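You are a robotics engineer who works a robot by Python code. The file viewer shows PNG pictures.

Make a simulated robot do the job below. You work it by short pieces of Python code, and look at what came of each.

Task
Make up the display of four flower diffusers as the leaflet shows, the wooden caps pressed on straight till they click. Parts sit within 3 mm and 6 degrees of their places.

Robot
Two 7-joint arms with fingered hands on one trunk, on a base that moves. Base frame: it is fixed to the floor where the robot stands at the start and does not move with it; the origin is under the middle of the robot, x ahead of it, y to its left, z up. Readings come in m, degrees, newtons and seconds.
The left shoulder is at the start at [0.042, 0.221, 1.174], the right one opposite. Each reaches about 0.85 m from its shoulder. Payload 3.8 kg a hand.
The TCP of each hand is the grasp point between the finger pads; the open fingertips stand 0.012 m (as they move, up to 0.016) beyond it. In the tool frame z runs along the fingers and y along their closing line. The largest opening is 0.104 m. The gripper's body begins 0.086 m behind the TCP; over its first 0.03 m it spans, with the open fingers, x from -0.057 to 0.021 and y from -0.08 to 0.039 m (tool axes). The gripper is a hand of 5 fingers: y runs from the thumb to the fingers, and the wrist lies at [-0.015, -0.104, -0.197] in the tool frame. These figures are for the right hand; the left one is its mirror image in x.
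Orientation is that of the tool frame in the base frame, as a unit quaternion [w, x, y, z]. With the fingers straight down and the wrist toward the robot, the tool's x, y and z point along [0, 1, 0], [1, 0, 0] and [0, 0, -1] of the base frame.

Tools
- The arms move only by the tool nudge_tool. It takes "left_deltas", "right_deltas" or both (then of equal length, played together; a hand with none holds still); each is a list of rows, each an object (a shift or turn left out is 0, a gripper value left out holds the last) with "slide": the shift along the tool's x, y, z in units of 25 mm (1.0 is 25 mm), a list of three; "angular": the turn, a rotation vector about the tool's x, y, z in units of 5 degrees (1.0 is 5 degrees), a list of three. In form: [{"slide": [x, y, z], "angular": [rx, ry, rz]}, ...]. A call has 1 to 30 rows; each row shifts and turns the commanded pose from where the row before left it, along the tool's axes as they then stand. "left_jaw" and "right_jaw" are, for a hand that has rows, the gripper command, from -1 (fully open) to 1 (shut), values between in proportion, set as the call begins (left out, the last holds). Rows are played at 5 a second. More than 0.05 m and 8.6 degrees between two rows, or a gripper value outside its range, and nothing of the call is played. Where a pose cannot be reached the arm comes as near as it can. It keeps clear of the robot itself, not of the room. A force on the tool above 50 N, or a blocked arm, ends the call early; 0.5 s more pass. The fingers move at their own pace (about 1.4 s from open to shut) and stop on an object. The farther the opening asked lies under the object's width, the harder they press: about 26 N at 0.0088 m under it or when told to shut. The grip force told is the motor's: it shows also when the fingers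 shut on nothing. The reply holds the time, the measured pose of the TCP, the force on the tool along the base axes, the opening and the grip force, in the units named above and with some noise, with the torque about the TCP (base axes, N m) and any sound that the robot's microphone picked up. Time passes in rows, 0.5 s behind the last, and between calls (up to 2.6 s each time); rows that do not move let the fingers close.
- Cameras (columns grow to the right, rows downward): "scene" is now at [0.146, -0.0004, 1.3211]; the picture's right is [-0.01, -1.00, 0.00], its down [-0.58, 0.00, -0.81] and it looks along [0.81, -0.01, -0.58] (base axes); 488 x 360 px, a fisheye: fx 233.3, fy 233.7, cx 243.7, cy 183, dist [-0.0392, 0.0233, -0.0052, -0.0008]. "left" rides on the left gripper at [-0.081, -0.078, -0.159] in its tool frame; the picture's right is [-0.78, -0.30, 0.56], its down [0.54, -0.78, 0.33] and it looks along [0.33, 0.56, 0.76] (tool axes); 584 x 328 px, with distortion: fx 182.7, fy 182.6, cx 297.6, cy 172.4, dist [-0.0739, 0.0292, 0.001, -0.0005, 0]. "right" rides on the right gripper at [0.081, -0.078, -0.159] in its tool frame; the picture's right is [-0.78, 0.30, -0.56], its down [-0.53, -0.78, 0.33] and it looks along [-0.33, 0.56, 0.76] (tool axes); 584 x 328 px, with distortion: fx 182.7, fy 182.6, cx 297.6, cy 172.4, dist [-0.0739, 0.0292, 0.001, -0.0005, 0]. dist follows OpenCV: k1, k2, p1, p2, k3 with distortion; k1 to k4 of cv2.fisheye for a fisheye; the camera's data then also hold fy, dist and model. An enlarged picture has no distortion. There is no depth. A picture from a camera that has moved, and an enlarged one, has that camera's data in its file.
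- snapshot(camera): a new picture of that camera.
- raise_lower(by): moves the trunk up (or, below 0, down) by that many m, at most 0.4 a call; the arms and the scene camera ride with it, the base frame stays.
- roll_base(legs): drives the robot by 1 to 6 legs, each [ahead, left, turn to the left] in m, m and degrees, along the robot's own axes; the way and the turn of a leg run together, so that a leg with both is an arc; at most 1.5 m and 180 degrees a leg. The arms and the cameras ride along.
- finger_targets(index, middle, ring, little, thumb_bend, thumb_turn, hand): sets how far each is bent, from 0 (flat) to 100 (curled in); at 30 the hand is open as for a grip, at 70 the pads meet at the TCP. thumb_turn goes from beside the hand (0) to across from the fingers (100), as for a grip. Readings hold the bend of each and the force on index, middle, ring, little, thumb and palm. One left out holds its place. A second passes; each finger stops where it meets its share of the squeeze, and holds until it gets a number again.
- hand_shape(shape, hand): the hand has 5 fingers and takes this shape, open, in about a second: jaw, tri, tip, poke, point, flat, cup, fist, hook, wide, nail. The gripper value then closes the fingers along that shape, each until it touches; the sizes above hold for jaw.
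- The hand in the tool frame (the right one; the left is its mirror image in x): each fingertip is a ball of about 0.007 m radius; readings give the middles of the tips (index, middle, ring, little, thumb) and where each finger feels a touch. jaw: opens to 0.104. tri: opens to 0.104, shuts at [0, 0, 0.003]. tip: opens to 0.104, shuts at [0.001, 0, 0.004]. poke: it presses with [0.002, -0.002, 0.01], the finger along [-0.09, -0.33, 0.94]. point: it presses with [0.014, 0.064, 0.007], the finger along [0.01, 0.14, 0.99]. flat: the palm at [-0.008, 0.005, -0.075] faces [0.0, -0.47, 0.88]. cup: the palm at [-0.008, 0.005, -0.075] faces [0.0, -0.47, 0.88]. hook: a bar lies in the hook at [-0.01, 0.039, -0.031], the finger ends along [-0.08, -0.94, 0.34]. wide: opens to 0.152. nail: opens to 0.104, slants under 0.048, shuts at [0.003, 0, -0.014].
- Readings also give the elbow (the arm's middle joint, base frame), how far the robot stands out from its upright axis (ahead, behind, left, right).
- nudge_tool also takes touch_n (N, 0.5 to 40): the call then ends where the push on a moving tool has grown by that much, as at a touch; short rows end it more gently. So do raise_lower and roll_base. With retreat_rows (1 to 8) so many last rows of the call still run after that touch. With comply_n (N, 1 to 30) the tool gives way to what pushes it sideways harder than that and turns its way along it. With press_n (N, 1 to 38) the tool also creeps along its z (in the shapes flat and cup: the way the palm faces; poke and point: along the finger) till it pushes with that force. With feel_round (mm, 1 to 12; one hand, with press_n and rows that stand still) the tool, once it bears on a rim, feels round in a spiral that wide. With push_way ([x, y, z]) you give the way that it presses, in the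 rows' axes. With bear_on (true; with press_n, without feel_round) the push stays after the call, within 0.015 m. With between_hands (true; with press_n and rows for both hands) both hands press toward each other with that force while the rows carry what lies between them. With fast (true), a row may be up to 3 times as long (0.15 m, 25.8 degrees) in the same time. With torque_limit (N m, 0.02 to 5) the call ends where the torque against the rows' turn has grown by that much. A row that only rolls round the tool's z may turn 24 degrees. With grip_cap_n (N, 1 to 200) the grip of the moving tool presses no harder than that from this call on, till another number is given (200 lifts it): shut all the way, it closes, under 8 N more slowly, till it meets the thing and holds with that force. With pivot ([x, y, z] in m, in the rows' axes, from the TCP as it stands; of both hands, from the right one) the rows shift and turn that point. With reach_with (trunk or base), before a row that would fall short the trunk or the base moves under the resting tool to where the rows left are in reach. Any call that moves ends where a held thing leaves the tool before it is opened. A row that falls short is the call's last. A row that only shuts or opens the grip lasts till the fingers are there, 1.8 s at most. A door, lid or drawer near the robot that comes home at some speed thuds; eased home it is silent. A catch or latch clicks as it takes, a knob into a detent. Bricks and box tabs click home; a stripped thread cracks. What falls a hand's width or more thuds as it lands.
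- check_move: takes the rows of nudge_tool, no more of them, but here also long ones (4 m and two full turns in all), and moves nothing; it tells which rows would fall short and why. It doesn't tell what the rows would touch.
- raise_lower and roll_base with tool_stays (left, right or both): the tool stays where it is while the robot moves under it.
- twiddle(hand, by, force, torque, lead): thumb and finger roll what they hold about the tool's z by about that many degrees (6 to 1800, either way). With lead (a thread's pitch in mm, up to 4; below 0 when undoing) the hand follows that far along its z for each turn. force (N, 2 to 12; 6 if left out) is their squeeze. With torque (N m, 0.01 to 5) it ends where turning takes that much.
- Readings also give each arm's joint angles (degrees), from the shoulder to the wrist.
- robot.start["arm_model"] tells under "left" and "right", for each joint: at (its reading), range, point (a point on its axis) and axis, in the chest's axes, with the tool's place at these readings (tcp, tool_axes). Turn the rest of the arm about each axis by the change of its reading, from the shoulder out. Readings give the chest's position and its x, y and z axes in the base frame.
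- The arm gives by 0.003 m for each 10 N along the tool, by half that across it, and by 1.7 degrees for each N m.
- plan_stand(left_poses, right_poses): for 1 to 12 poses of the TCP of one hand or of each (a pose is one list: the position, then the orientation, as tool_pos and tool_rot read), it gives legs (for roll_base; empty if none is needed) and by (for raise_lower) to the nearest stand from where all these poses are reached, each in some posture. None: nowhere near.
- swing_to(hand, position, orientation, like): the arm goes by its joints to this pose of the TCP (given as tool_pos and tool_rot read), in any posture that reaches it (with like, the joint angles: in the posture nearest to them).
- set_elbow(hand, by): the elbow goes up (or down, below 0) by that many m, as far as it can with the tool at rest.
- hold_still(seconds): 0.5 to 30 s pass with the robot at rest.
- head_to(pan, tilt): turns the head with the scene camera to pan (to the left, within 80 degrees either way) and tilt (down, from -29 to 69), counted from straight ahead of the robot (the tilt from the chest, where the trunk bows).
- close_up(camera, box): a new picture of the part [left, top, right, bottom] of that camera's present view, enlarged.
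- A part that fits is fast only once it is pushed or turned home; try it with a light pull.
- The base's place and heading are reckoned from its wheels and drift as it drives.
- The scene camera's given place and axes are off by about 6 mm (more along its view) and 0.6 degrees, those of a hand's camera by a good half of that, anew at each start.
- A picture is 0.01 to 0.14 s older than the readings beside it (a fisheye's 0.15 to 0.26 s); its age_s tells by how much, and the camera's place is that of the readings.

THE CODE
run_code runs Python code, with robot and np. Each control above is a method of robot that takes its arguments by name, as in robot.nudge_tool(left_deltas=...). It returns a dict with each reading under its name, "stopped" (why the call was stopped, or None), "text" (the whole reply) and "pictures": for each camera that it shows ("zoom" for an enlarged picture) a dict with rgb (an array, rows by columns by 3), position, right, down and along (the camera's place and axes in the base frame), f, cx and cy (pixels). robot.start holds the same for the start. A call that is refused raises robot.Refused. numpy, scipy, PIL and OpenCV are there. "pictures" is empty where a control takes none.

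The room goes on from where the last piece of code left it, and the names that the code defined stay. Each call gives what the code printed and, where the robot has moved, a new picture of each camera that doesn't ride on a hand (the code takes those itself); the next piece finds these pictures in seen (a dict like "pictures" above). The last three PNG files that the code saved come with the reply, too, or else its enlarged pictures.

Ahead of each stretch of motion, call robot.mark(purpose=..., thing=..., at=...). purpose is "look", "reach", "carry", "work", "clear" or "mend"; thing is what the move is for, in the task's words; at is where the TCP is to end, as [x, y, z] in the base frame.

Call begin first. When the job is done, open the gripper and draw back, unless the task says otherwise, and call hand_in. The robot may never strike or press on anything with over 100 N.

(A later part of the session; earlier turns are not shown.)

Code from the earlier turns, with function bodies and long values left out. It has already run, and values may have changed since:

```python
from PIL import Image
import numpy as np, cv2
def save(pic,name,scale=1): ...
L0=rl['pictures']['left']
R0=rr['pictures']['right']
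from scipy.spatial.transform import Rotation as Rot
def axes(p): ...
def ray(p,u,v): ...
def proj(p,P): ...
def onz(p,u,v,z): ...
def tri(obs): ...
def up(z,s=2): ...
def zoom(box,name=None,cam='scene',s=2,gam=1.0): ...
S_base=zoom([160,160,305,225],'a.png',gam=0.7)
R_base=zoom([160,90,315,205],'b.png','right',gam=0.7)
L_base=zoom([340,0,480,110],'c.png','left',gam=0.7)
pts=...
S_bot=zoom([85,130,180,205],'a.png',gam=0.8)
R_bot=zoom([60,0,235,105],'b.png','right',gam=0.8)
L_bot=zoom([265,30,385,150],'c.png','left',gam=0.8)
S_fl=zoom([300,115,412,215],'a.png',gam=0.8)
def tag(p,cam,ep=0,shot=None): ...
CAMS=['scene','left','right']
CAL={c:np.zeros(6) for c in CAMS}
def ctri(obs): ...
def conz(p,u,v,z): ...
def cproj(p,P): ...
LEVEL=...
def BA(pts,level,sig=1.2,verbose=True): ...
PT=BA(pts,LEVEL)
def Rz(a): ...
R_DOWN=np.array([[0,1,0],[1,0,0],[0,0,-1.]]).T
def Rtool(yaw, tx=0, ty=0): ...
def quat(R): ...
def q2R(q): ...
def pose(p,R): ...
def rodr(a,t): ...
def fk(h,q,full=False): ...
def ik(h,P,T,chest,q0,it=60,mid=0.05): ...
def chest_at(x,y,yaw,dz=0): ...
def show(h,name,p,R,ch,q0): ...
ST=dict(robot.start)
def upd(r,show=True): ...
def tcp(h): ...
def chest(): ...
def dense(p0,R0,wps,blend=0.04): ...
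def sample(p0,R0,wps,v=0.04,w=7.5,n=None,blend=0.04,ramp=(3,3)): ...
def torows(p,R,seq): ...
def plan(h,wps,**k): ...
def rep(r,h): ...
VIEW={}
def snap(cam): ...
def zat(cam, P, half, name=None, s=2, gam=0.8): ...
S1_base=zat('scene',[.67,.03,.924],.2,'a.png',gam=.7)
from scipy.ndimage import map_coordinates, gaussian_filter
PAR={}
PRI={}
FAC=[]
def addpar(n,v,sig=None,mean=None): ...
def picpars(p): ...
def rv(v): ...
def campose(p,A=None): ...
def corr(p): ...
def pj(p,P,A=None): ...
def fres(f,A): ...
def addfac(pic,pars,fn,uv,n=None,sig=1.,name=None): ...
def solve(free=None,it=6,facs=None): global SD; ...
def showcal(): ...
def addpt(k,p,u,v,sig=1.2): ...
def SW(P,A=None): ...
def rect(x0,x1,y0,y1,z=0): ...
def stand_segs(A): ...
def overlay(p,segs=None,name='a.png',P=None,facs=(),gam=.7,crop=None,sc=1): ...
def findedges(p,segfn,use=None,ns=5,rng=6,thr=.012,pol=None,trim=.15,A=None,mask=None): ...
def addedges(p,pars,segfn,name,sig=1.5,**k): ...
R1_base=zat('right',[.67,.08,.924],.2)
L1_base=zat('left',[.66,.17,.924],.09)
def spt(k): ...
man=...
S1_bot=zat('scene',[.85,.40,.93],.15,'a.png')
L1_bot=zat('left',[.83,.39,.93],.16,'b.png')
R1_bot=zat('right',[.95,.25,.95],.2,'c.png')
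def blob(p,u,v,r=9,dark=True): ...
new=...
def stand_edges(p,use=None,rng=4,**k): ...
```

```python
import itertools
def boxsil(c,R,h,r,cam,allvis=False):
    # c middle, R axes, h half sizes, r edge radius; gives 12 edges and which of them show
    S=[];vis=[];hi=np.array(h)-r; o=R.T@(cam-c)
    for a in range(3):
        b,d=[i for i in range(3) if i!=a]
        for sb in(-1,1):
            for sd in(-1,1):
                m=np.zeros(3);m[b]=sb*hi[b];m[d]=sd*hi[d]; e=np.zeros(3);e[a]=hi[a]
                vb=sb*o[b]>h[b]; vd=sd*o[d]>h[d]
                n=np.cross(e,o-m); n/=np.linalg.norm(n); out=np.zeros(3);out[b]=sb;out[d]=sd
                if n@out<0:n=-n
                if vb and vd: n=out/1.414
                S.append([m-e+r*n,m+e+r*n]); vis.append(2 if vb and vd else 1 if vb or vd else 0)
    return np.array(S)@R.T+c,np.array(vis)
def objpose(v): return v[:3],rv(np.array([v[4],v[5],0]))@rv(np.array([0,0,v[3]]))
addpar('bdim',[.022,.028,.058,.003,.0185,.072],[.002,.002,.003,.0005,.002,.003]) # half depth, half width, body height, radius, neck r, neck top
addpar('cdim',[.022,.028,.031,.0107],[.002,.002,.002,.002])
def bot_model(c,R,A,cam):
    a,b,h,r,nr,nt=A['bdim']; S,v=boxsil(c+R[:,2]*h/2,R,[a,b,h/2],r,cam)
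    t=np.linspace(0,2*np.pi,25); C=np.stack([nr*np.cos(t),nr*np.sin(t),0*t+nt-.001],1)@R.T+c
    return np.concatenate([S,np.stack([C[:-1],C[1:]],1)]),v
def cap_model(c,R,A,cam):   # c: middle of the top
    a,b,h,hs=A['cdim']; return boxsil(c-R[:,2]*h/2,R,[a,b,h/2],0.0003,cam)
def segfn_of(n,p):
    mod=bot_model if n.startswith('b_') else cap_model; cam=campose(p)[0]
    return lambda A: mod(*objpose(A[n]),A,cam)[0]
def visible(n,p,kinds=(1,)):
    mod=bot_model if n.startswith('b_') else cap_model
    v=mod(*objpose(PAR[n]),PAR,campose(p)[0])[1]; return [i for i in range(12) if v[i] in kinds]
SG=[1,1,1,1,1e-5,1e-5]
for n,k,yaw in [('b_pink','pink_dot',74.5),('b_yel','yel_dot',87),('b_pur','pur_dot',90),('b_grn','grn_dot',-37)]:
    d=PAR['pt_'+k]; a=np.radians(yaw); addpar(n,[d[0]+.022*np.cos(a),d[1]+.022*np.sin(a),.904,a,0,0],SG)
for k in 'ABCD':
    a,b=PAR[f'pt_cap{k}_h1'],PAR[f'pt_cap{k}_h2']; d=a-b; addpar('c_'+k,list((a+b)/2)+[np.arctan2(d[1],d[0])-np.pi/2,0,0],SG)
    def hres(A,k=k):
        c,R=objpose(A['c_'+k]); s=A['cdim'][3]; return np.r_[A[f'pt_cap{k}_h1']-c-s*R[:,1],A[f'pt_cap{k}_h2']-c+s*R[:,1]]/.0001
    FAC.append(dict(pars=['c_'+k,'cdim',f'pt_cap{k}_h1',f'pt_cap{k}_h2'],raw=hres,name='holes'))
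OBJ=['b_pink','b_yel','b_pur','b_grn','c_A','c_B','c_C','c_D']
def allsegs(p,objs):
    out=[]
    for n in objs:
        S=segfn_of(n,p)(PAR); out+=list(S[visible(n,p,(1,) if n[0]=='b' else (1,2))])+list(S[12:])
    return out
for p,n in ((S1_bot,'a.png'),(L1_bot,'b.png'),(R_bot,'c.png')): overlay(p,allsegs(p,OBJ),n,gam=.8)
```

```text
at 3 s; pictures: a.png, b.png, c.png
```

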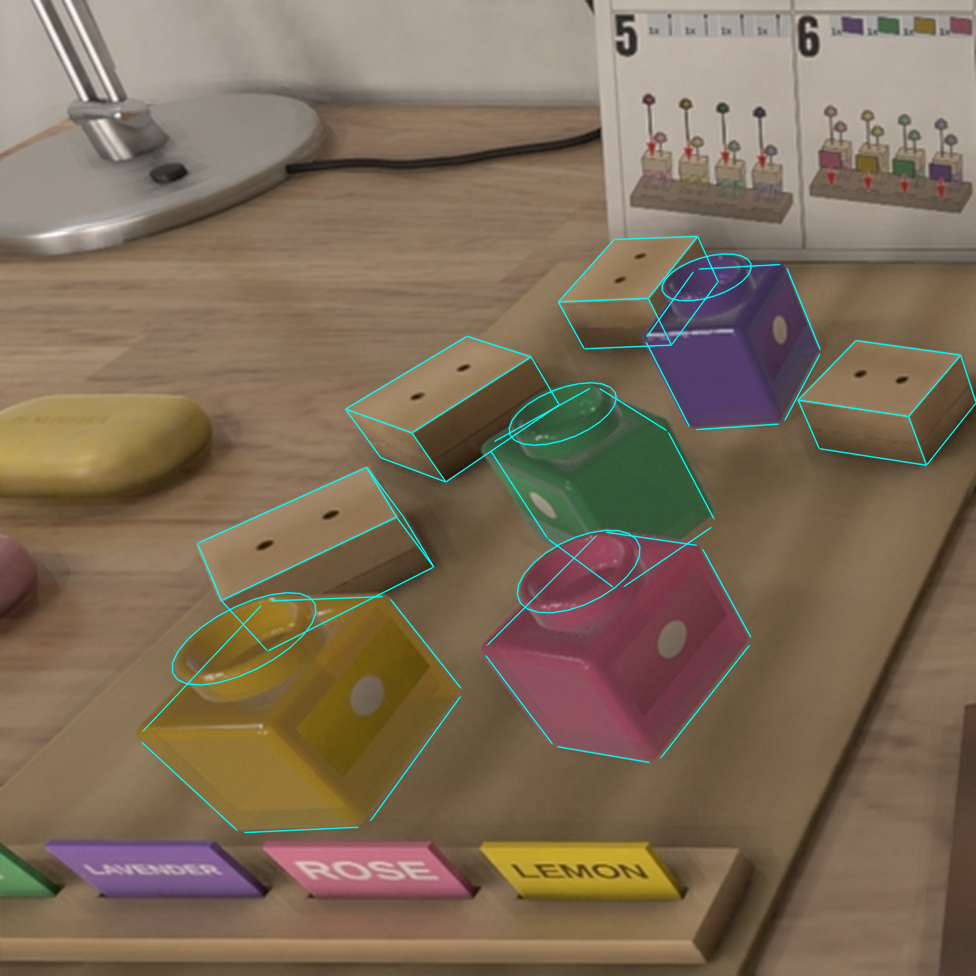

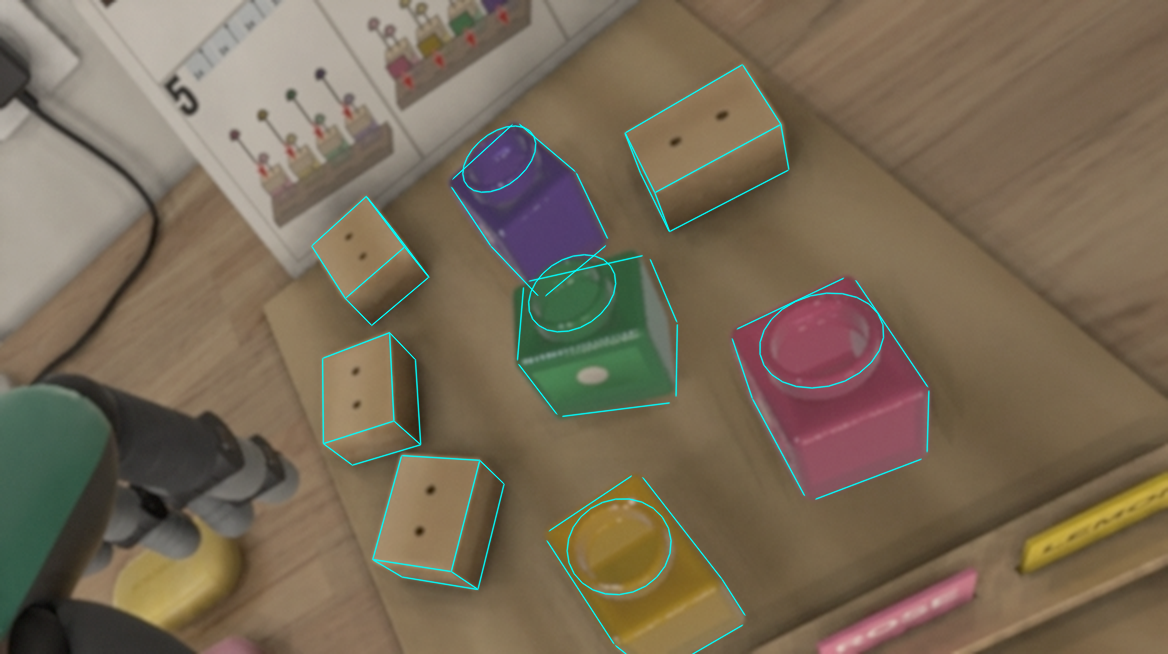

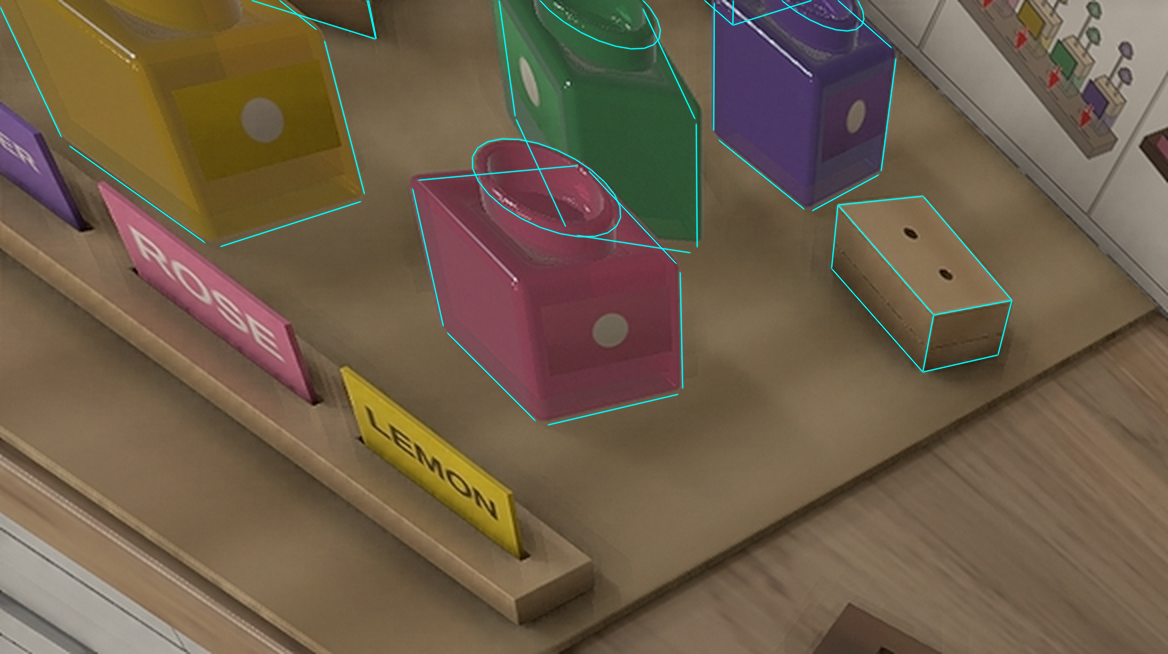

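```python
def hull(p,P): return cv2.convexHull(pj(p,np.reshape(P,(-1,3))).astype(np.float32))
def occl(n,p,objs,extra=()):
    cam=campose(p)[0]; hs=list(extra)
    for m in objs:
        if m!=n and np.linalg.norm(PAR[m][:2]-cam[:2])<np.linalg.norm(PAR[n][:2]-cam[:2]): hs.append(hull(p,segfn_of(m,p)(PAR)))
    if n[0]=='b':
        S=segfn_of(n,p)(PAR)[12:]; hs.append(hull(p,np.concatenate([S,S-[0,0,.013]])))
    return lambda c: all(cv2.pointPolygonTest(h,(float(c[0]),float(c[1])),True)<-7 for h in hs)
def obj_edges(n,p,objs=None,rng=6,sig=1.5,extra=(),kinds=None,**k):
    objs=OBJ if objs is None else objs
    return addedges(p,[n,'bdim' if n[0]=='b' else 'cdim'],segfn_of(n,p),n,use=visible(n,p,kinds or ((1,) if n[0]=='b' else (1,2))),rng=rng,sig=sig,mask=occl(n,p,objs,extra),**k)
PAR['b_grn'][3]=np.radians(-32)
PICS=[S_bot,R_bot,L_bot,S1_bot,L1_bot,R1_bot]
for rng in (7,4):
    for p in PICS:
        for n in OBJ: obj_edges(n,p,rng=rng,ns=4)
    print(solve(free=OBJ+['bdim','cdim']+[k for k in PAR if isinstance(k,str) and k.startswith('pt_cap')],it=5))
print(solve(it=4)); showcal()
for n in OBJ: print(n,PAR[n][:3],np.degrees(PAR[n][3]))
print(PAR['bdim'],PAR['cdim'],PAR['stand'],PAR['sdim'])
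for p,n in ((S1_bot,'a.png'),(L1_bot,'b.png')): overlay(p,allsegs(p,OBJ),n,gam=.8)
```

```text
(0.31, 0.024)
(0.27, 0.0)
(0.24, 0.0)
scene [-0.039  -0.2009 -0.3035] [ 4.55   -3.7917 10.5035] +- [2.3 1.9 2.4]
left [-0.0696  0.1811 -0.1497] [-1.9019 -0.1836 -0.8924] +- [1.9 2.  2.4]
right [-0.4527 -0.0042  0.0154] [-1.9823  2.3604 -0.9385] +- [1.9 1.7 2.4]
b_pink [0.7284 0.3375 0.9062] 75.13284001223342
b_yel [0.7101 0.4336 0.9063] 86.96568426805925
b_pur [0.9064 0.3648 0.9056] 89.63930754651673
b_grn [0.8163 0.3851 0.9061] -30.28690476552342
c_A [0.8732 0.2873 0.9356] -17.047171951219998
c_B [0.9763 0.444  0.9355] 88.64734563930026
c_C [0.89   0.4897 0.9356] 63.57035721524086
c_D [0.7996 0.4942 0.9358] 44.2154782889191
[0.0219 0.0283 0.0583 0.0035 0.0185 0.072 ] [0.0224 0.0285 0.0304 0.0107] [0.6886 0.0317 0.9258 0.1547] [ 0.0856  0.0585  0.0461 -0.0653  0.0522  0.003   0.0339 -0.0792  0.1747]
at 3 s; pictures: a.png, b.png
```

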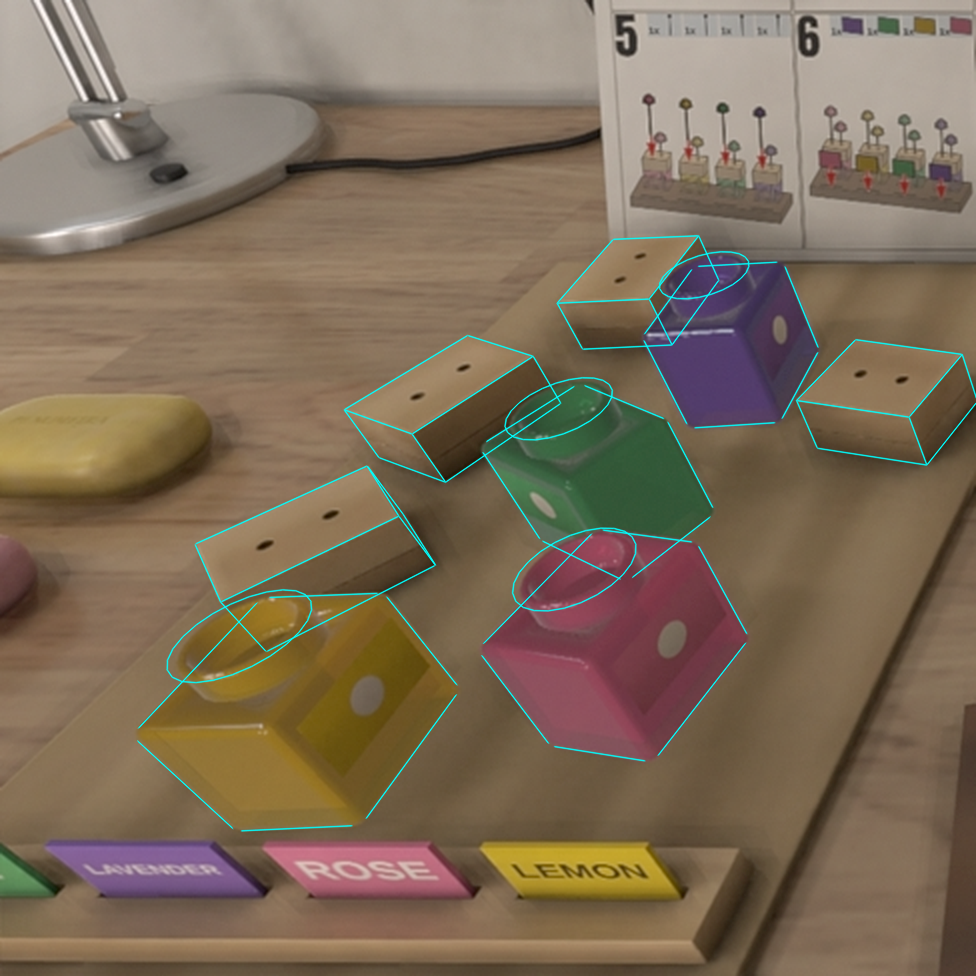

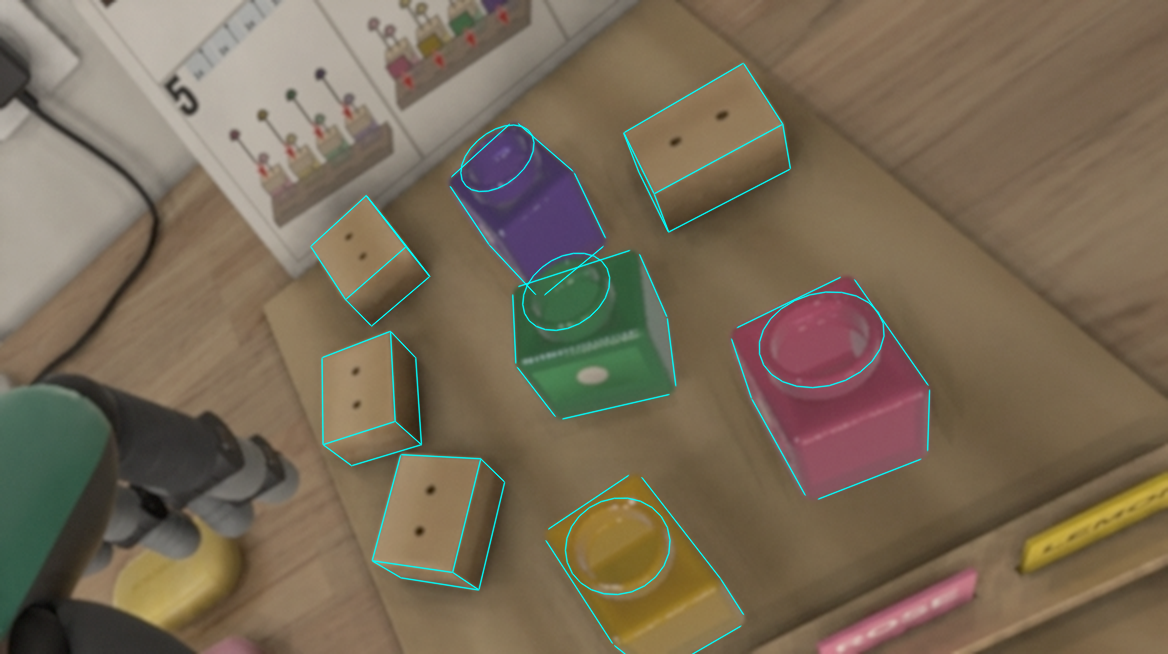

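```python
PAR['bdim'][4:]=[.0176,.0695]; PRI['bdim'][0][4:]=[.0176,.0695]
robot.mark(purpose='reach',thing='pink bottle',at=[0.728,0.338,0.948])
r=upd(robot.hand_shape(shape='tri',hand='left')); rep(r,'left'); print(ST['left_fingertips'],ST['left_bend'])
for c in CAMS: snap(c)
p,R=tcp('left')
zat('left',p+[0,0,.02],.09,'a.png'); zat('scene',p+[0,0,.04],.1,'b.png');
```

```text
t 3.9 stopped: None | left [0.6666 0.4979 1.115 ] rpy [ 0.  0. -6.] F [0.1, 0.2, -0.1] T [0.02, -0.01, 0.01] w 0.1024 g 0.0 ff [0.1, 0.1, 0.1, 0.0, 0.1, 0.0] q [   3   62   50  118   74 -105    6] elbow [0.3566, 0.5532, 1.056] chest [0.256, 0.0694, 1.1796]
[[-0.0078, 0.058, 0.0033], [0.0095, 0.0583, 0.0032], [0.0254, -0.0068, -0.0518], [0.0369, -0.0089, -0.0556], [0.001, -0.059, 0.0023]] [31.0, 30.0, 93.0, 92.0, 30.0, 97.0]
at 4 s; pictures: scene, a.png, b.png
```

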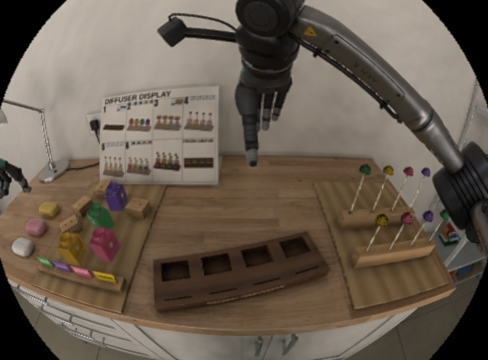

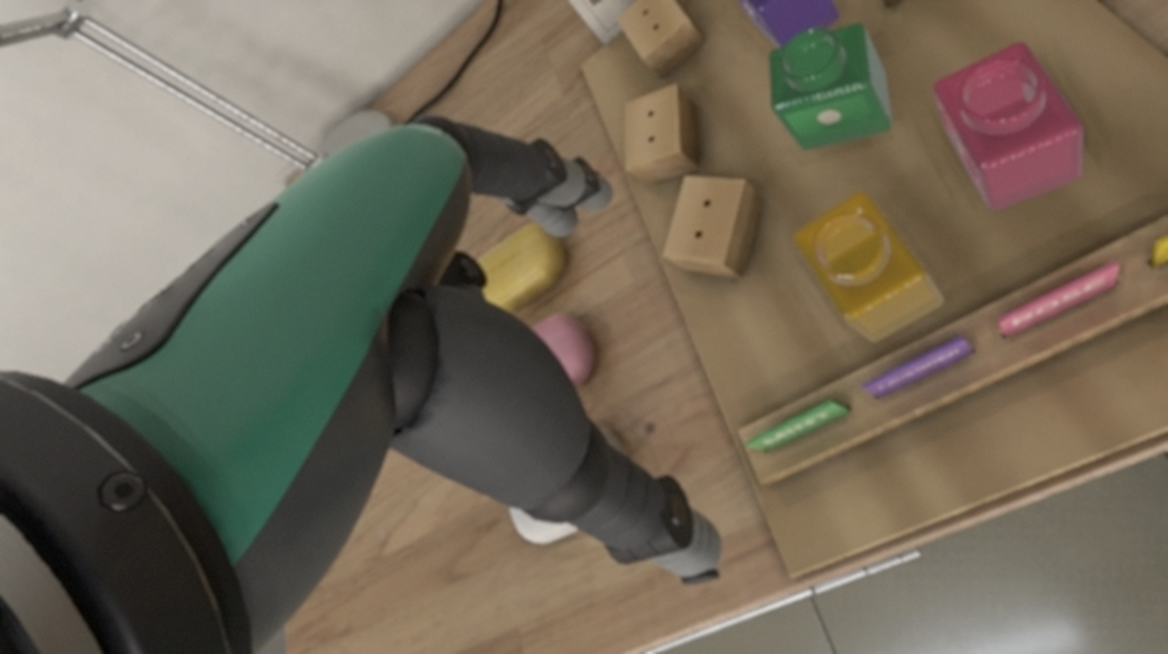

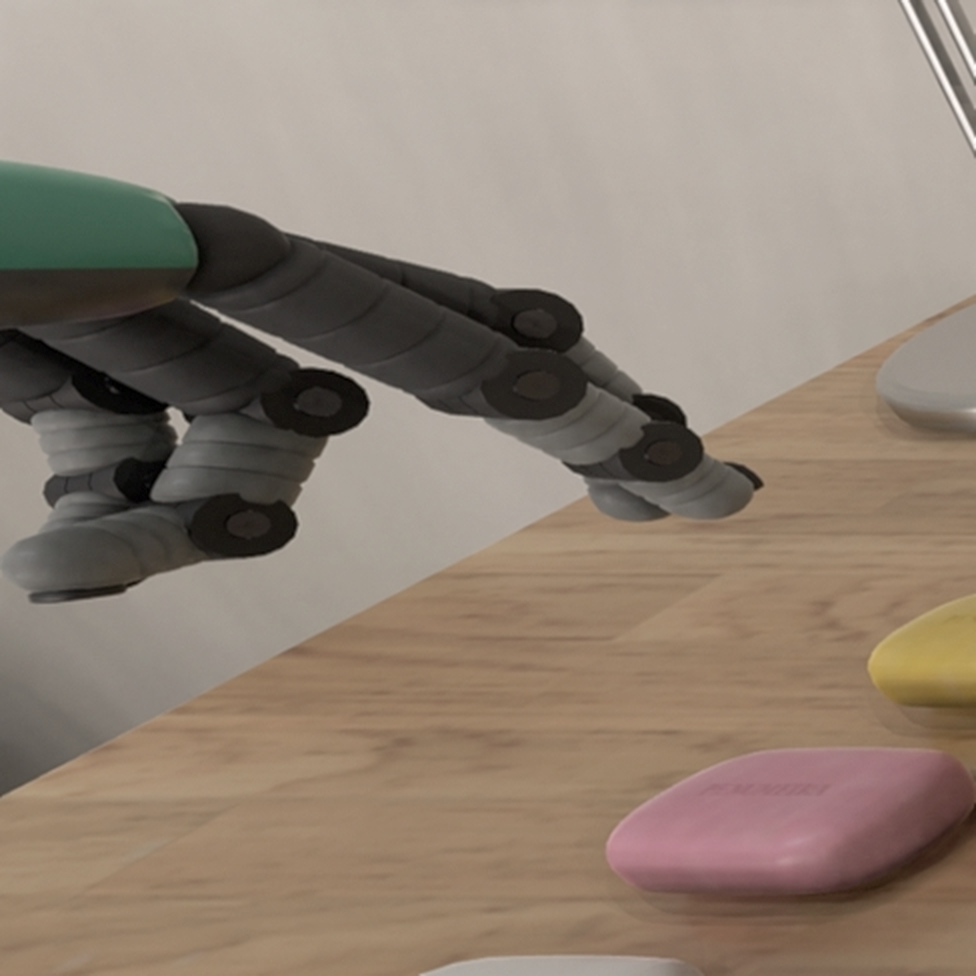

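```python
def jaw(w): return float(np.clip(1-2*w/0.104,-1,1))
def both(wl,wr,**k):
    n=max(len(plan('left',wl,**k)),len(plan('right',wr,**k)))
    return plan('left',wl,n=n,**k),plan('right',wr,n=n,**k)
def objgrip(n,turn,z): 
    return np.array([PAR[n][0],PAR[n][1],z]),Rtool(np.degrees(PAR[n][3])+turn)
g,Rg=objgrip('b_pink',-90,0.950)
rl_,rr_=both([(g+[-.01,.02,.13],Rg),(g+[0,0,.06],Rg)],[([.66,-.27,1.17],Rtool(55))])
print(len(rl_)); c=robot.check_move(left_deltas=rl_,right_deltas=rr_); print(c['text'])
```

```text
11
right hand would fall short: row 8, 9, 10, 11 (row 8: joint 7 at its end (1 is at the shoulder); short by 0.026 m and 6.0 degrees; another posture of the arm reaches the last pose; with reach_with the robot looks for a place from which the rows are in reach)
left fingertips at the last pose, as now bent (base frame): [[0.783, 0.314, 1.007], [0.788, 0.331, 1.006], [0.728, 0.363, 1.062], [0.73, 0.375, 1.066], [0.672, 0.352, 1.008]]
right fingertips at the last pose, as now bent (base frame): [[0.688, -0.22, 1.168], [0.703, -0.229, 1.167], [0.717, -0.238, 1.171], [0.728, -0.249, 1.19], [0.626, -0.319, 1.169]]
at 4 s; pictures: scene
```

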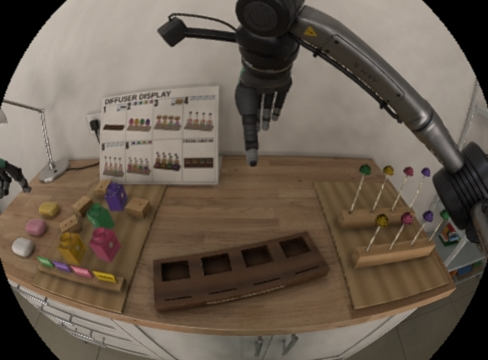

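```python
S1_fl=zat('scene',[.71,-.35,.99],.17,'a.png')
R1_fl=zat('right',[.70,-.33,.98],.14,'b.png')
```

```text
at 4 s; pictures: a.png, b.png
```

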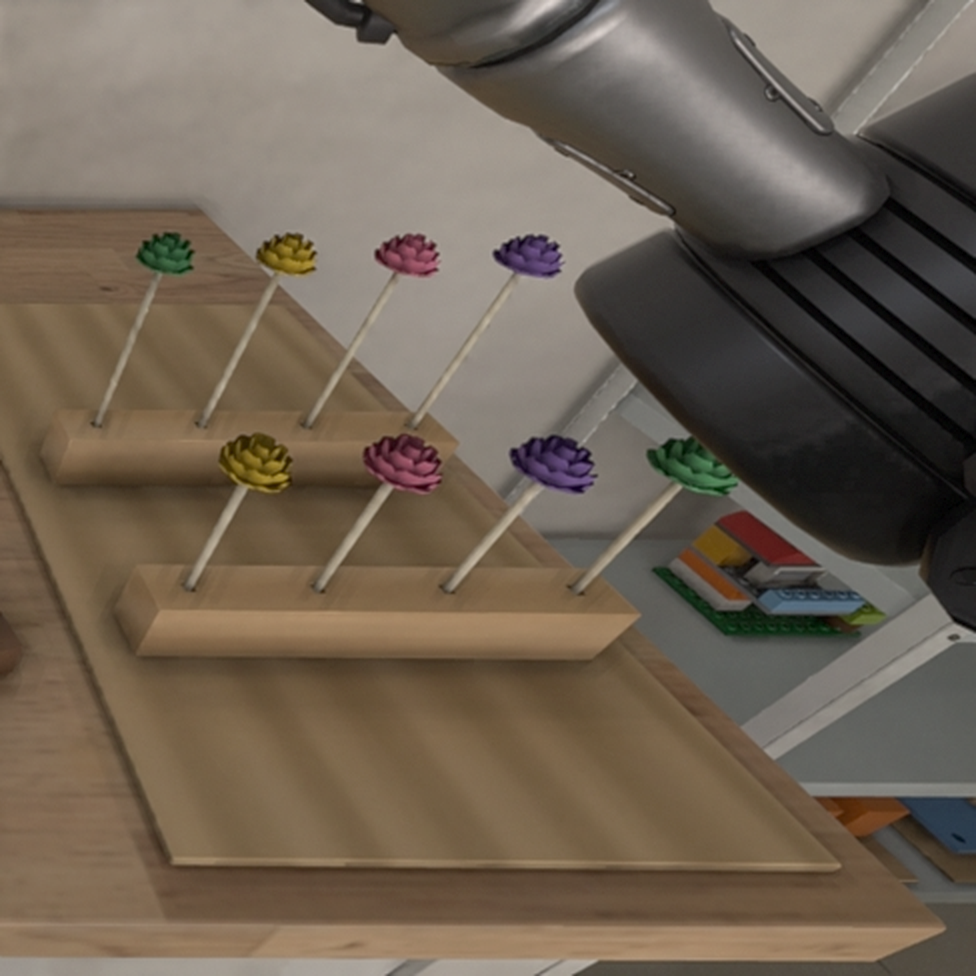

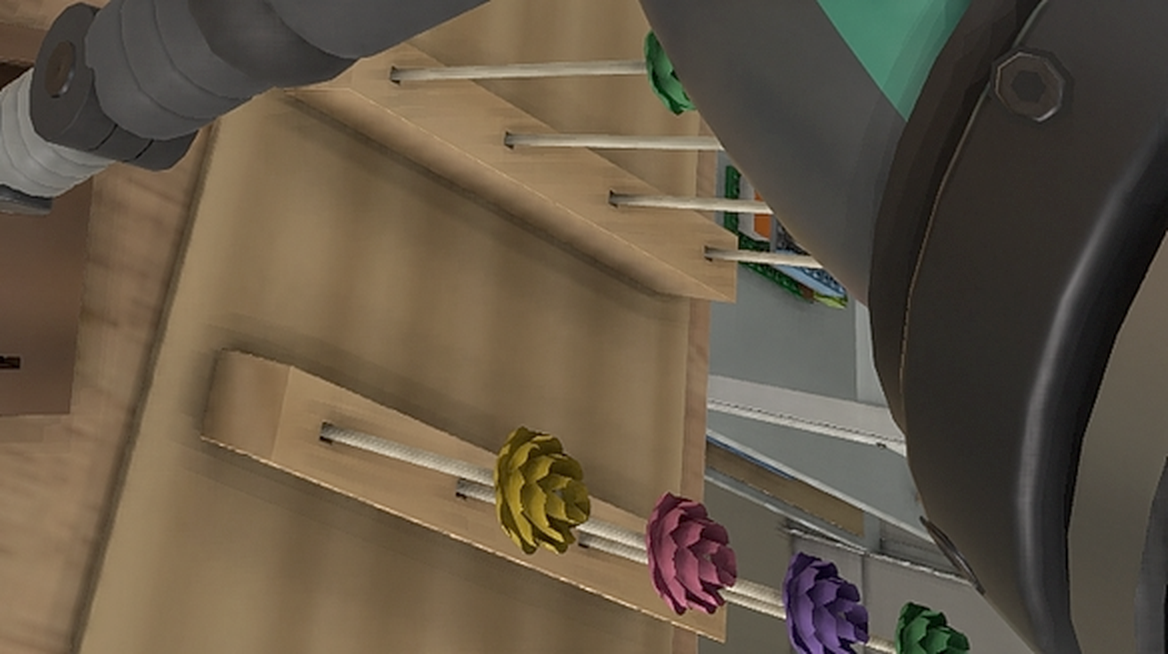

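```python
FL={'s_yel':dict(foot=[(S_fl,188,666),(S1_fl,190,587),(R1_fl,328,433)],head=[(S_fl,235,482),(S1_fl,256,463),(R1_fl,538,492)]),
's_pink':dict(foot=[(S_fl,347,677),(S1_fl,318,588),(R1_fl,462,489)],head=[(S_fl,411,492),(S1_fl,403,464),(R1_fl,686,554)]),
's_pur':dict(foot=[(S_fl,509,687),(S1_fl,448,590)],head=[(S_fl,594,502),(S1_fl,553,465),(R1_fl,820,608)]),
's_grn':dict(foot=[(S_fl,674,698),(S1_fl,577,591)],head=[(S_fl,768,512),(S1_fl,693,466)]),
't_grn':dict(foot=[(S_fl,143,523),(S1_fl,98,424),(R1_fl,396,75)],head=[(S_fl,201,283),(S1_fl,165,255)]),
't_yel':dict(foot=[(S_fl,279,530),(S1_fl,203,425),(R1_fl,510,141)],head=[(S_fl,354,289),(S1_fl,287,256)]),
't_pink':dict(foot=[(S_fl,417,538),(S1_fl,308,426),(R1_fl,614,199)],head=[(S_fl,509,296),(S1_fl,407,257)]),
't_pur':dict(foot=[(S_fl,559,546),(S1_fl,414,427),(R1_fl,709,254)],head=[(S_fl,667,303),(S1_fl,529,257)])}
for k,d in FL.items(): print(k,ctri(d['foot']),ctri(d['head']))
h=ctri(FL['s_yel']['head'])[0]; pos,Rc=campose(S1_fl); dep=(h-pos)@Rc[:,2]; print('head w approx',75*dep/S1_fl['f'],'stem',10*dep/S1_fl['f'])
pos,Rc=campose(R1_fl); dep=(h-pos)@Rc[:,2]; print('head w approx',127*dep/R1_fl['f'],'h',85*dep/R1_fl['f'],'stem',17*dep/R1_fl['f'])
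qR=ST['right_joint angles']; ch=chest()
for yaw in (-20,0,20,35):
    print('yaw',yaw); q=qR
    for nm,p in [('park',[.66,-.27,1.15]),('s near',[.66,-.26,1.03]),('s far',[.64,-.45,1.03]),('t near',[.78,-.27,1.07]),('t far',[.76,-.46,1.07]),('p1 hi',[.67,.17,1.16]),('p1 lo',[.67,.15,1.03]),('p4 hi',[.71,-.09,1.16]),('p4 lo',[.71,-.1,1.03])]:
        show('right',nm,p,Rtool(yaw),ch,qR)
```

```text
s_yel (array([ 0.6477, -0.2448,  0.9468]), [np.float64(0.6), np.float64(1.0), np.float64(0.5)]) (array([ 0.6495, -0.2439,  1.0377]), [np.float64(0.7), np.float64(1.1), np.float64(0.6)])
s_pink (array([ 0.6402, -0.3116,  0.9466]), [np.float64(0.4), np.float64(0.8), np.float64(0.6)]) (array([ 0.6423, -0.3116,  1.0373]), [np.float64(0.7), np.float64(1.1), np.float64(0.7)])
s_pur (array([ 0.6298, -0.3756,  0.9497]), [np.float64(0.1), np.float64(0.1)]) (array([ 0.6352, -0.3811,  1.0369]), [np.float64(0.8), np.float64(1.2), np.float64(0.7)])
s_grn (array([ 0.6225, -0.442 ,  0.9496]), [np.float64(0.0), np.float64(0.0)]) (array([ 0.6254, -0.4422,  1.0389]), [np.float64(0.2), np.float64(0.2)])
t_grn (array([ 0.7699, -0.2597,  0.9462]), [np.float64(0.5), np.float64(1.1), np.float64(0.9)]) (array([ 0.7681, -0.259 ,  1.0753]), [np.float64(0.3), np.float64(0.3)])
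t_yel (array([ 0.7615, -0.3258,  0.9471]), [np.float64(0.6), np.float64(1.2), np.float64(1.0)]) (array([ 0.7598, -0.3252,  1.0758]), [np.float64(0.2), np.float64(0.2)])
t_pink (array([ 0.7542, -0.3926,  0.947 ]), [np.float64(0.7), np.float64(1.4), np.float64(0.9)]) (array([ 0.7534, -0.3921,  1.0751]), [np.float64(0.0), np.float64(0.0)])
t_pur (array([ 0.7463, -0.4595,  0.9472]), [np.float64(0.9), np.float64(1.5), np.float64(1.2)]) (array([ 0.7461, -0.4588,  1.0753]), [np.float64(0.2), np.float64(0.2)])
head w approx 0.03468171443487976 stem 0.004624228591317301
head w approx 0.036223416695268414 h 0.024244019048014293 stem 0.004848803809602858
yaw -20
park           [ 111   77  -73  124 -102   95 -123] 0.0 0.0 [ 0.33 -0.44  1.21]
s near         [  84   83  -66  133 -117   83 -116] 0.0 0.0 [ 0.31 -0.45  1.17]
s far          [  55  107  -47  115  -98   56 -148] 0.0 0.0 [ 0.21 -0.44  1.23]
t near         [ 107   63  -87  105 -113   79 -123] 0.0 0.0 [ 0.4  -0.42  1.2 ]
t far          [  95   76  -73   88 -107   72 -154] 0.0 0.0 [ 0.34 -0.44  1.18]
p1 hi          [138  -4 -96  87 -84  93 -78] 0.0 0.0 [ 0.49 -0.13  1.37]
p1 lo          [ 126   -2 -103  101  -97   86  -65] 0.0 0.0 [ 0.53 -0.14  1.31]
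p4 hi          [131  43 -95 114 -97  92 -98] 0.0 0.0 [ 0.45 -0.35  1.3 ]
p4 lo          [ 115   48 -100  123 -115   86  -89] 0.0 0.0 [ 0.46 -0.37  1.24]
yaw 0
park           [  97   81  -59  121  -94   87 -146] 0.0 0.0 [ 0.31 -0.44  1.19]
s near         [  71   88  -55  131 -107   69 -140] 0.0 0.0 [ 0.28 -0.45  1.18]
s far          [  77  103  -65  109  -85   57 -172] 4.7 7.0 [ 0.21 -0.44  1.2 ]
t near         [ 101   66  -80  103 -104   71 -148] 0.0 0.0 [ 0.39 -0.42  1.19]
t far          [  91   76  -68   82  -93   69 -172] 6.1 9.0 [ 0.34 -0.44  1.18]
p1 hi          [133   4 -91  95 -90  85 -94] 0.0 0.0 [ 0.51 -0.17  1.35]
p1 lo          [ 122    6 -101  107 -105   79  -81] 0.0 0.0 [ 0.54 -0.19  1.3 ]
p4 hi          [ 123   49  -87  115  -97   85 -119] 0.0 0.0 [ 0.44 -0.38  1.27]
p4 lo          [ 106   55  -90  125 -115   77 -113] 0.0 0.0 [ 0.44 -0.4   1.21]
yaw 20
park           [  85   81  -47  116  -84   83 -169] 0.0 0.0 [ 0.31 -0.45  1.18]
s near         [  66   90  -50  126  -92   62 -168] 0.0 0.0 [ 0.27 -0.45  1.18]
s far          [  97   98  -81   98  -73   65 -172] 23.8 35.3 [ 0.23 -0.45  1.18]
t near         [  94   66  -72   97  -92   69 -172] 2.2 3.2 [ 0.39 -0.42  1.18]
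t far          [  80   68  -49   68  -88   79 -172] 24.7 36.8 [ 0.38 -0.43  1.16]
p1 hi          [ 127   10  -87   99  -93   77 -113] 0.0 0.0 [ 0.52 -0.2   1.33]
p1 lo          [ 116   14  -97  111 -110   70 -102] 0.0 0.0 [ 0.54 -0.22  1.27]
p4 hi          [ 114   53  -78  114  -92   79 -143] 0.0 0.0 [ 0.44 -0.39  1.24]
p4 lo          [  99   60  -84  123 -108   68 -139] 0.0 0.0 [ 0.42 -0.41  1.19]
yaw 35
park           [  64   71  -21  111  -82   92 -172] 8.9 13.3 [ 0.34 -0.44  1.14]
s near         [  58   87  -42  120  -81   63 -172] 12.0 17.8 [ 0.28 -0.45  1.17]
s far          [  79   92  -64   88  -64   72 -172] 36.6 54.5 [ 0.26 -0.45  1.18]
t near         [  81   61  -55   90  -88   76 -172] 15.7 23.3 [ 0.41 -0.41  1.15]
t far          [  85   59  -46   52  -88   89 -172] 38.6 57.6 [ 0.42 -0.41  1.16]
p1 hi          [ 122   13  -84   99  -91   73 -129] 0.0 0.0 [ 0.53 -0.22  1.3 ]
p1 lo          [ 112   18  -95  111 -108   63 -120] 0.0 0.0 [ 0.54 -0.25  1.25]
p4 hi          [ 107   53  -71  110  -86   78 -161] 0.0 0.0 [ 0.44 -0.39  1.22]
p4 lo          [  95   61  -79  119  -98   63 -160] 0.0 0.0 [ 0.41 -0.41  1.18]
at 4 s; pictures: none, as the robot has not moved
```

```python
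def handcam(h,p,R):
    s=1 if h=='right' else -1; q=dict(VIEW[h]); q.pop('R0',None)
    p0,R0_=tcp(h); Rc=R0_.T@axes(VIEW[h]); Rw=R@Rc
    q.update(position=np.array(p)+R@np.array([s*.081,-.078,-.159]),right=Rw[:,0],down=Rw[:,1],along=Rw[:,2]); return q
def pocket(i,z=0): return SW([0,(1.5-i)*PAR['sdim'][0],z])
for p,yaw,ty,tx in [([.68,-.28,1.15],10,25,0),([.68,-.27,1.15],0,30,0),([.69,-.27,1.15],5,20,0),([.69,-.27,1.15],15,0,0),([.69,-.26,1.14],0,40,0)]:
    R=Rtool(yaw,tx,ty); show('right',str((yaw,ty)),p,R,ch,qR); q=handcam('right',p,R)
    print(q['position'],np.round(proj(q,[pocket(0),pocket(0,.08),pocket(3),pocket(3,.08),[.73,.34,.95],[.65,-.245,1.04]])).tolist())
```

```text
(10, 25)       [  62   79  -26  105  -73   79 -162] 0.0 0.0 [ 0.31 -0.44  1.16]
[ 0.6021 -0.2874  1.3283] [[120.0, 154.0], [94.0, 129.0], [215.0, 192.0], [207.0, 175.0], [84.0, 101.0], [254.0, 238.0]]
(0, 30)        [  60   86  -29  110  -71   69 -151] 0.0 0.0 [ 0.28 -0.45  1.18]
[ 0.602  -0.2794  1.3282] [[113.0, 190.0], [80.0, 171.0], [218.0, 210.0], [207.0, 194.0], [63.0, 143.0], [267.0, 248.0]]
(5, 20)        [  75   79  -40  108  -80   78 -155] 0.0 0.0 [ 0.32 -0.44  1.17]
[ 0.6104 -0.2551  1.3271] [[81.0, 157.0], [40.0, 129.0], [201.0, 197.0], [193.0, 180.0], [14.0, 89.0], [251.0, 247.0]]
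(15, 0)        [  95   77  -59  112  -88   82 -164] 0.0 0.0 [ 0.34 -0.44  1.19]
[ 0.5937 -0.2119  1.309 ] [[2.0, 45.0], [-103.0, -48.0], [175.0, 159.0], [177.0, 139.0], [-246.0, -214.0], [225.0, 230.0]]
(0, 40)        [  50   88  -25  109  -62   61 -154] 0.0 0.0 [ 0.28 -0.45  1.18]
[ 0.612  -0.3002  1.3139] [[144.0, 211.0], [117.0, 195.0], [237.0, 224.0], [223.0, 208.0], [108.0, 173.0], [282.0, 260.0]]
at 4 s; pictures: none, as the robot has not moved
```

```python
rl_,rr_=both([(g+[-.01,.02,.13],Rg),(g+[0,0,.06],Rg)],[([.69,-.275,1.155],Rtool(2,0,25))])
c=robot.check_move(left_deltas=rl_,right_deltas=rr_); print(len(rl_),c['text'][:300]); print([k for k in c if k not in('text','pictures')])
assert 'fall short' not in c['text']
robot.mark(purpose='reach',thing='pink bottle',at=[float(a) for a in g])
r=upd(robot.nudge_tool(left_deltas=rl_,right_deltas=rr_,left_jaw=jaw(.078))); rep(r,'left'); rep(r,'right'); print(g+[0,0,.06],ST['left_fingertips'])
```

```text
10 every row is in reach
left fingertips at the last pose, as now bent (base frame): [[0.783, 0.314, 1.007], [0.788, 0.331, 1.006], [0.728, 0.363, 1.062], [0.73, 0.375, 1.066], [0.672, 0.352, 1.008]]
right fingertips at the last pose, as now bent (base frame): [[0.748, -0.267, 1.155], [0.749, -0.282, 1
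['stopped', 'every row is in reach', 'left fingertips at the last pose, as now bent (base frame)', 'right fingertips at the last pose, as now bent (base frame)']
t 6.4 stopped: None | left [0.7313 0.3354 1.0092] rpy [ -0.02   0.16 -14.95] F [0.0, -0.3, 1.6] T [-0.01, 0.02, 0.0] w 0.0754 g 0.1 ff [0.1, 0.1, 0.0, 0.0, 0.1, 0.1] q [  7  79  10 127  71 -72  28] elbow [0.3757, 0.5667, 1.1259] chest [0.2559, 0.0692, 1.1798]
   left joints allow a turn about the tool's z of : [190.0, -60.0]
   right joints allow a turn about the tool's z of : [140.0, -10.0]
t 6.4 stopped: None | right [ 0.6897 -0.2757  1.1553] rpy [24.91 -0.16  1.87] F [-0.8, 0.2, 0.5] T [0.0, 0.04, -0.01] w 0.1035 g 0.0 ff [0.0, 0.1, 0.0, 0.0, 0.0, 0.0] q [  76   82  -42  108  -76   75 -152] elbow [0.3077, -0.446, 1.1714] chest [0.2559, 0.0692, 1.1798]
   left joints allow a turn about the tool's z of : [190.0, -60.0]
   right joints allow a turn about the tool's z of : [140.0, -10.0]
[0.7284 0.3375 1.01  ] [[-0.0085, 0.0459, 0.0036], [0.0089, 0.0462, 0.0043], [0.025, -0.0069, -0.0559], [0.0357, -0.0087, -0.0616], [-0.0006, -0.0468, 0.003]]
at 6 s; pictures: scene
```

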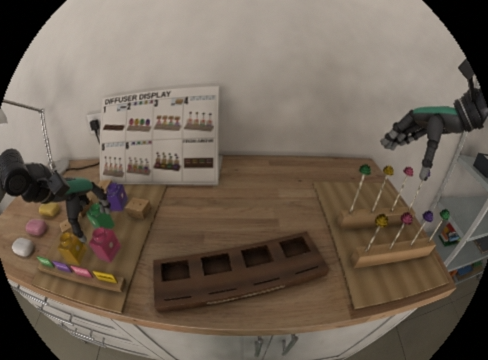

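```python
def cmdpose(h,n=12):
    # commanded pose, from where check_move puts the fingertips
    ft=np.array(ST[h+'_fingertips']); key=h+' fingertips at the last pose, as now bent (base frame)'; A=[];B=[]
    rs=np.random.RandomState(1)
    for i in range(n):
        d=rs.uniform(-1,1,3)*.0007+(np.eye(3)[(i//2)%3]*(1 if i%2 else -1)*.5)
        c=robot.check_move(**{h+'_deltas':[{'slide':[float(a) for a in d/.025]}]})
        A+=list(ft+d);B+=list(c[key])
    A=np.array(A);B=np.array(B); R=Rot.align_vectors(B-B.mean(0),A-A.mean(0))[0].as_matrix()
    return B.mean(0)-R@A.mean(0),R
def rpy(R): return np.round(Rot.from_matrix(R@R_DOWN.T).as_euler('xyz',degrees=True),2)
import time
t0=time.time()
for h in('left','right'):
    p,R=cmdpose(h); v=snap(h); print(h,'cmd',p,rpy(R),'read',tcp(h)[0],rpy(tcp(h)[1]),'cam in cmd frame',R.T@(v['position']-p)); print(R.T@axes(v))
print(time.time()-t0)
print(robot.check_move(left_deltas=[{'slide':[0,0,0]}])['text'])
for h,v in(('left',L0),('right',R0)):
    R=q2R(robot.start[h+'_tool_rot']); print(R.T@(v['position']-np.array(robot.start[h+'_tool_pos']))); print(R.T@axes(v))
snap('scene'); print(VIEW['scene']['position'],S1_base['position'],S1_fl['position'],VIEW['scene']['along'],S1_base['along'],S1_fl['along'])
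```

```text
left cmd [0.7287 0.3373 1.0099] [ -0.04  -0.   -14.93] read [0.7313 0.3354 1.0092] [ -0.02   0.16 -14.95] cam in cmd frame [-0.0818 -0.0784 -0.1577]
[[-0.7755  0.5356  0.3343]
 [-0.2969 -0.7766  0.5557]
 [ 0.5573  0.3317  0.7612]]
right cmd [ 0.6898 -0.2762  1.1556] [25.01  0.05  1.98] read [ 0.6897 -0.2757  1.1553] [24.91 -0.16  1.87] cam in cmd frame [ 0.082  -0.0798 -0.1591]
[[-0.7755 -0.5348 -0.3355]
 [ 0.2933 -0.7758  0.5587]
 [-0.5591  0.3349  0.7584]]
16.698142290115356
every row is in reach
left fingertips at the last pose, as now bent (base frame): [[0.771, 0.317, 1.006], [0.776, 0.334, 1.006], [0.728, 0.363, 1.065], [0.729, 0.374, 1.072], [0.683, 0.349, 1.007]]
[-0.0804 -0.079  -0.1568]
[[-0.7749  0.5365  0.3341]
 [-0.2964 -0.7754  0.5576]
 [ 0.5582  0.333   0.7599]]
[ 0.0809 -0.0796 -0.1588]
[[-0.7757 -0.5356 -0.3339]
 [ 0.2962 -0.7761  0.5568]
 [-0.5573  0.333   0.7606]]
[0.3973 0.0533 1.3213] [0.3987 0.0539 1.321 ] [0.3974 0.0535 1.3212] [ 0.8096 -0.0904 -0.5799] [ 0.8089 -0.0908 -0.5808] [ 0.8096 -0.0905 -0.58  ]
at 6 s; pictures: scene
```

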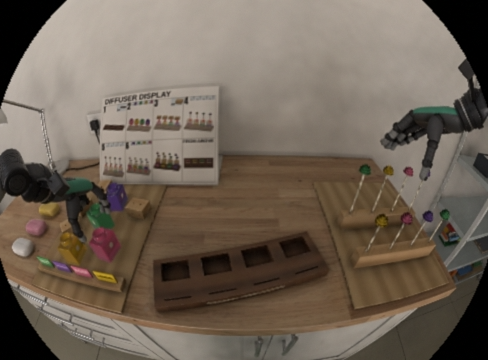

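```python
CMD={'left':(np.array([0.7287,0.3373,1.0099]),Rtool(-14.9)),'right':(np.array([0.6898,-0.2762,1.1556]),Rtool(2,0,25))}
def plan(h,wps,**k):
    p,R=CMD[h]; return torows(p,R,sample(p,R,wps,**k))
def integ(p,R,rows):
    for r in rows:
        p=p+R@np.array(r.get('slide',[0,0,0]))*.025; R=R@Rot.from_rotvec(np.radians(np.array(r.get('angular',[0,0,0]))*5)).as_matrix()
    return p,R
def play(left=None,right=None,check=True,**k):
    a={}
    if left: a['left_deltas']=left
    if right: a['right_deltas']=right
    if check:
        c=robot.check_move(**a)
        if 'every row is in reach' not in c['text']: print(c['text'][:600]); raise RuntimeError('out of reach')
    r=upd(robot.nudge_tool(**a,**k))
    for h,rows in(('left',left),('right',right)):
        if rows:
            if r.get('stopped') or any(x in k for x in('press_n','comply_n')): CMD[h]=cmdpose(h)
            else: CMD[h]=integ(*CMD[h],rows)
            rep(r,h); print('   cmd',CMD[h][0],rpy(CMD[h][1]))
    return r
def rep(r,h):
    p,R=tcp(h)
    print('t',r.get('time'),'stopped:',r.get('stopped'),'|',h,p,rpy(R),'F',ST[h+'_contact_force'],'T',ST[h+'_wrist_torque'],'w',ST[h+'_width'],'g',ST[h+'_gripper_force'],'ff',ST[h+'_finger forces'],'q',np.round(ST[h+'_joint angles']).astype(int),'elbow',np.round(ST[h+'_elbow'],2),'chest z',ST['chest position'][2])
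    known=set(robot.start.keys())
    for k in r:
        if k not in known and 'joints allow' not in k: print('  ',k,':',r[k])
PRI[('shot','scene','3.0')]=(np.zeros(6),np.array([np.radians(.1)]*3+[.001]*3))
L2=zat('left',[.74,.35,.94],.07); L2b=zat('left',[.87,.33,.93],.1); R2=zat('right',[.68,.03,.925],.17); R2b=zat('right',[.82,.36,.94],.16); S2=zat('scene',[.67,.03,.924],.19); S2b=zat('scene',[.82,.38,.95],.14)
overlay(L2,allsegs(L2,['b_pink']),'a.png'); overlay(R2,stand_segs(PAR),'b.png'); overlay(R2b,allsegs(R2b,OBJ),'c.png');
```

```text
at 6 s; pictures: a.png, b.png, c.png
```

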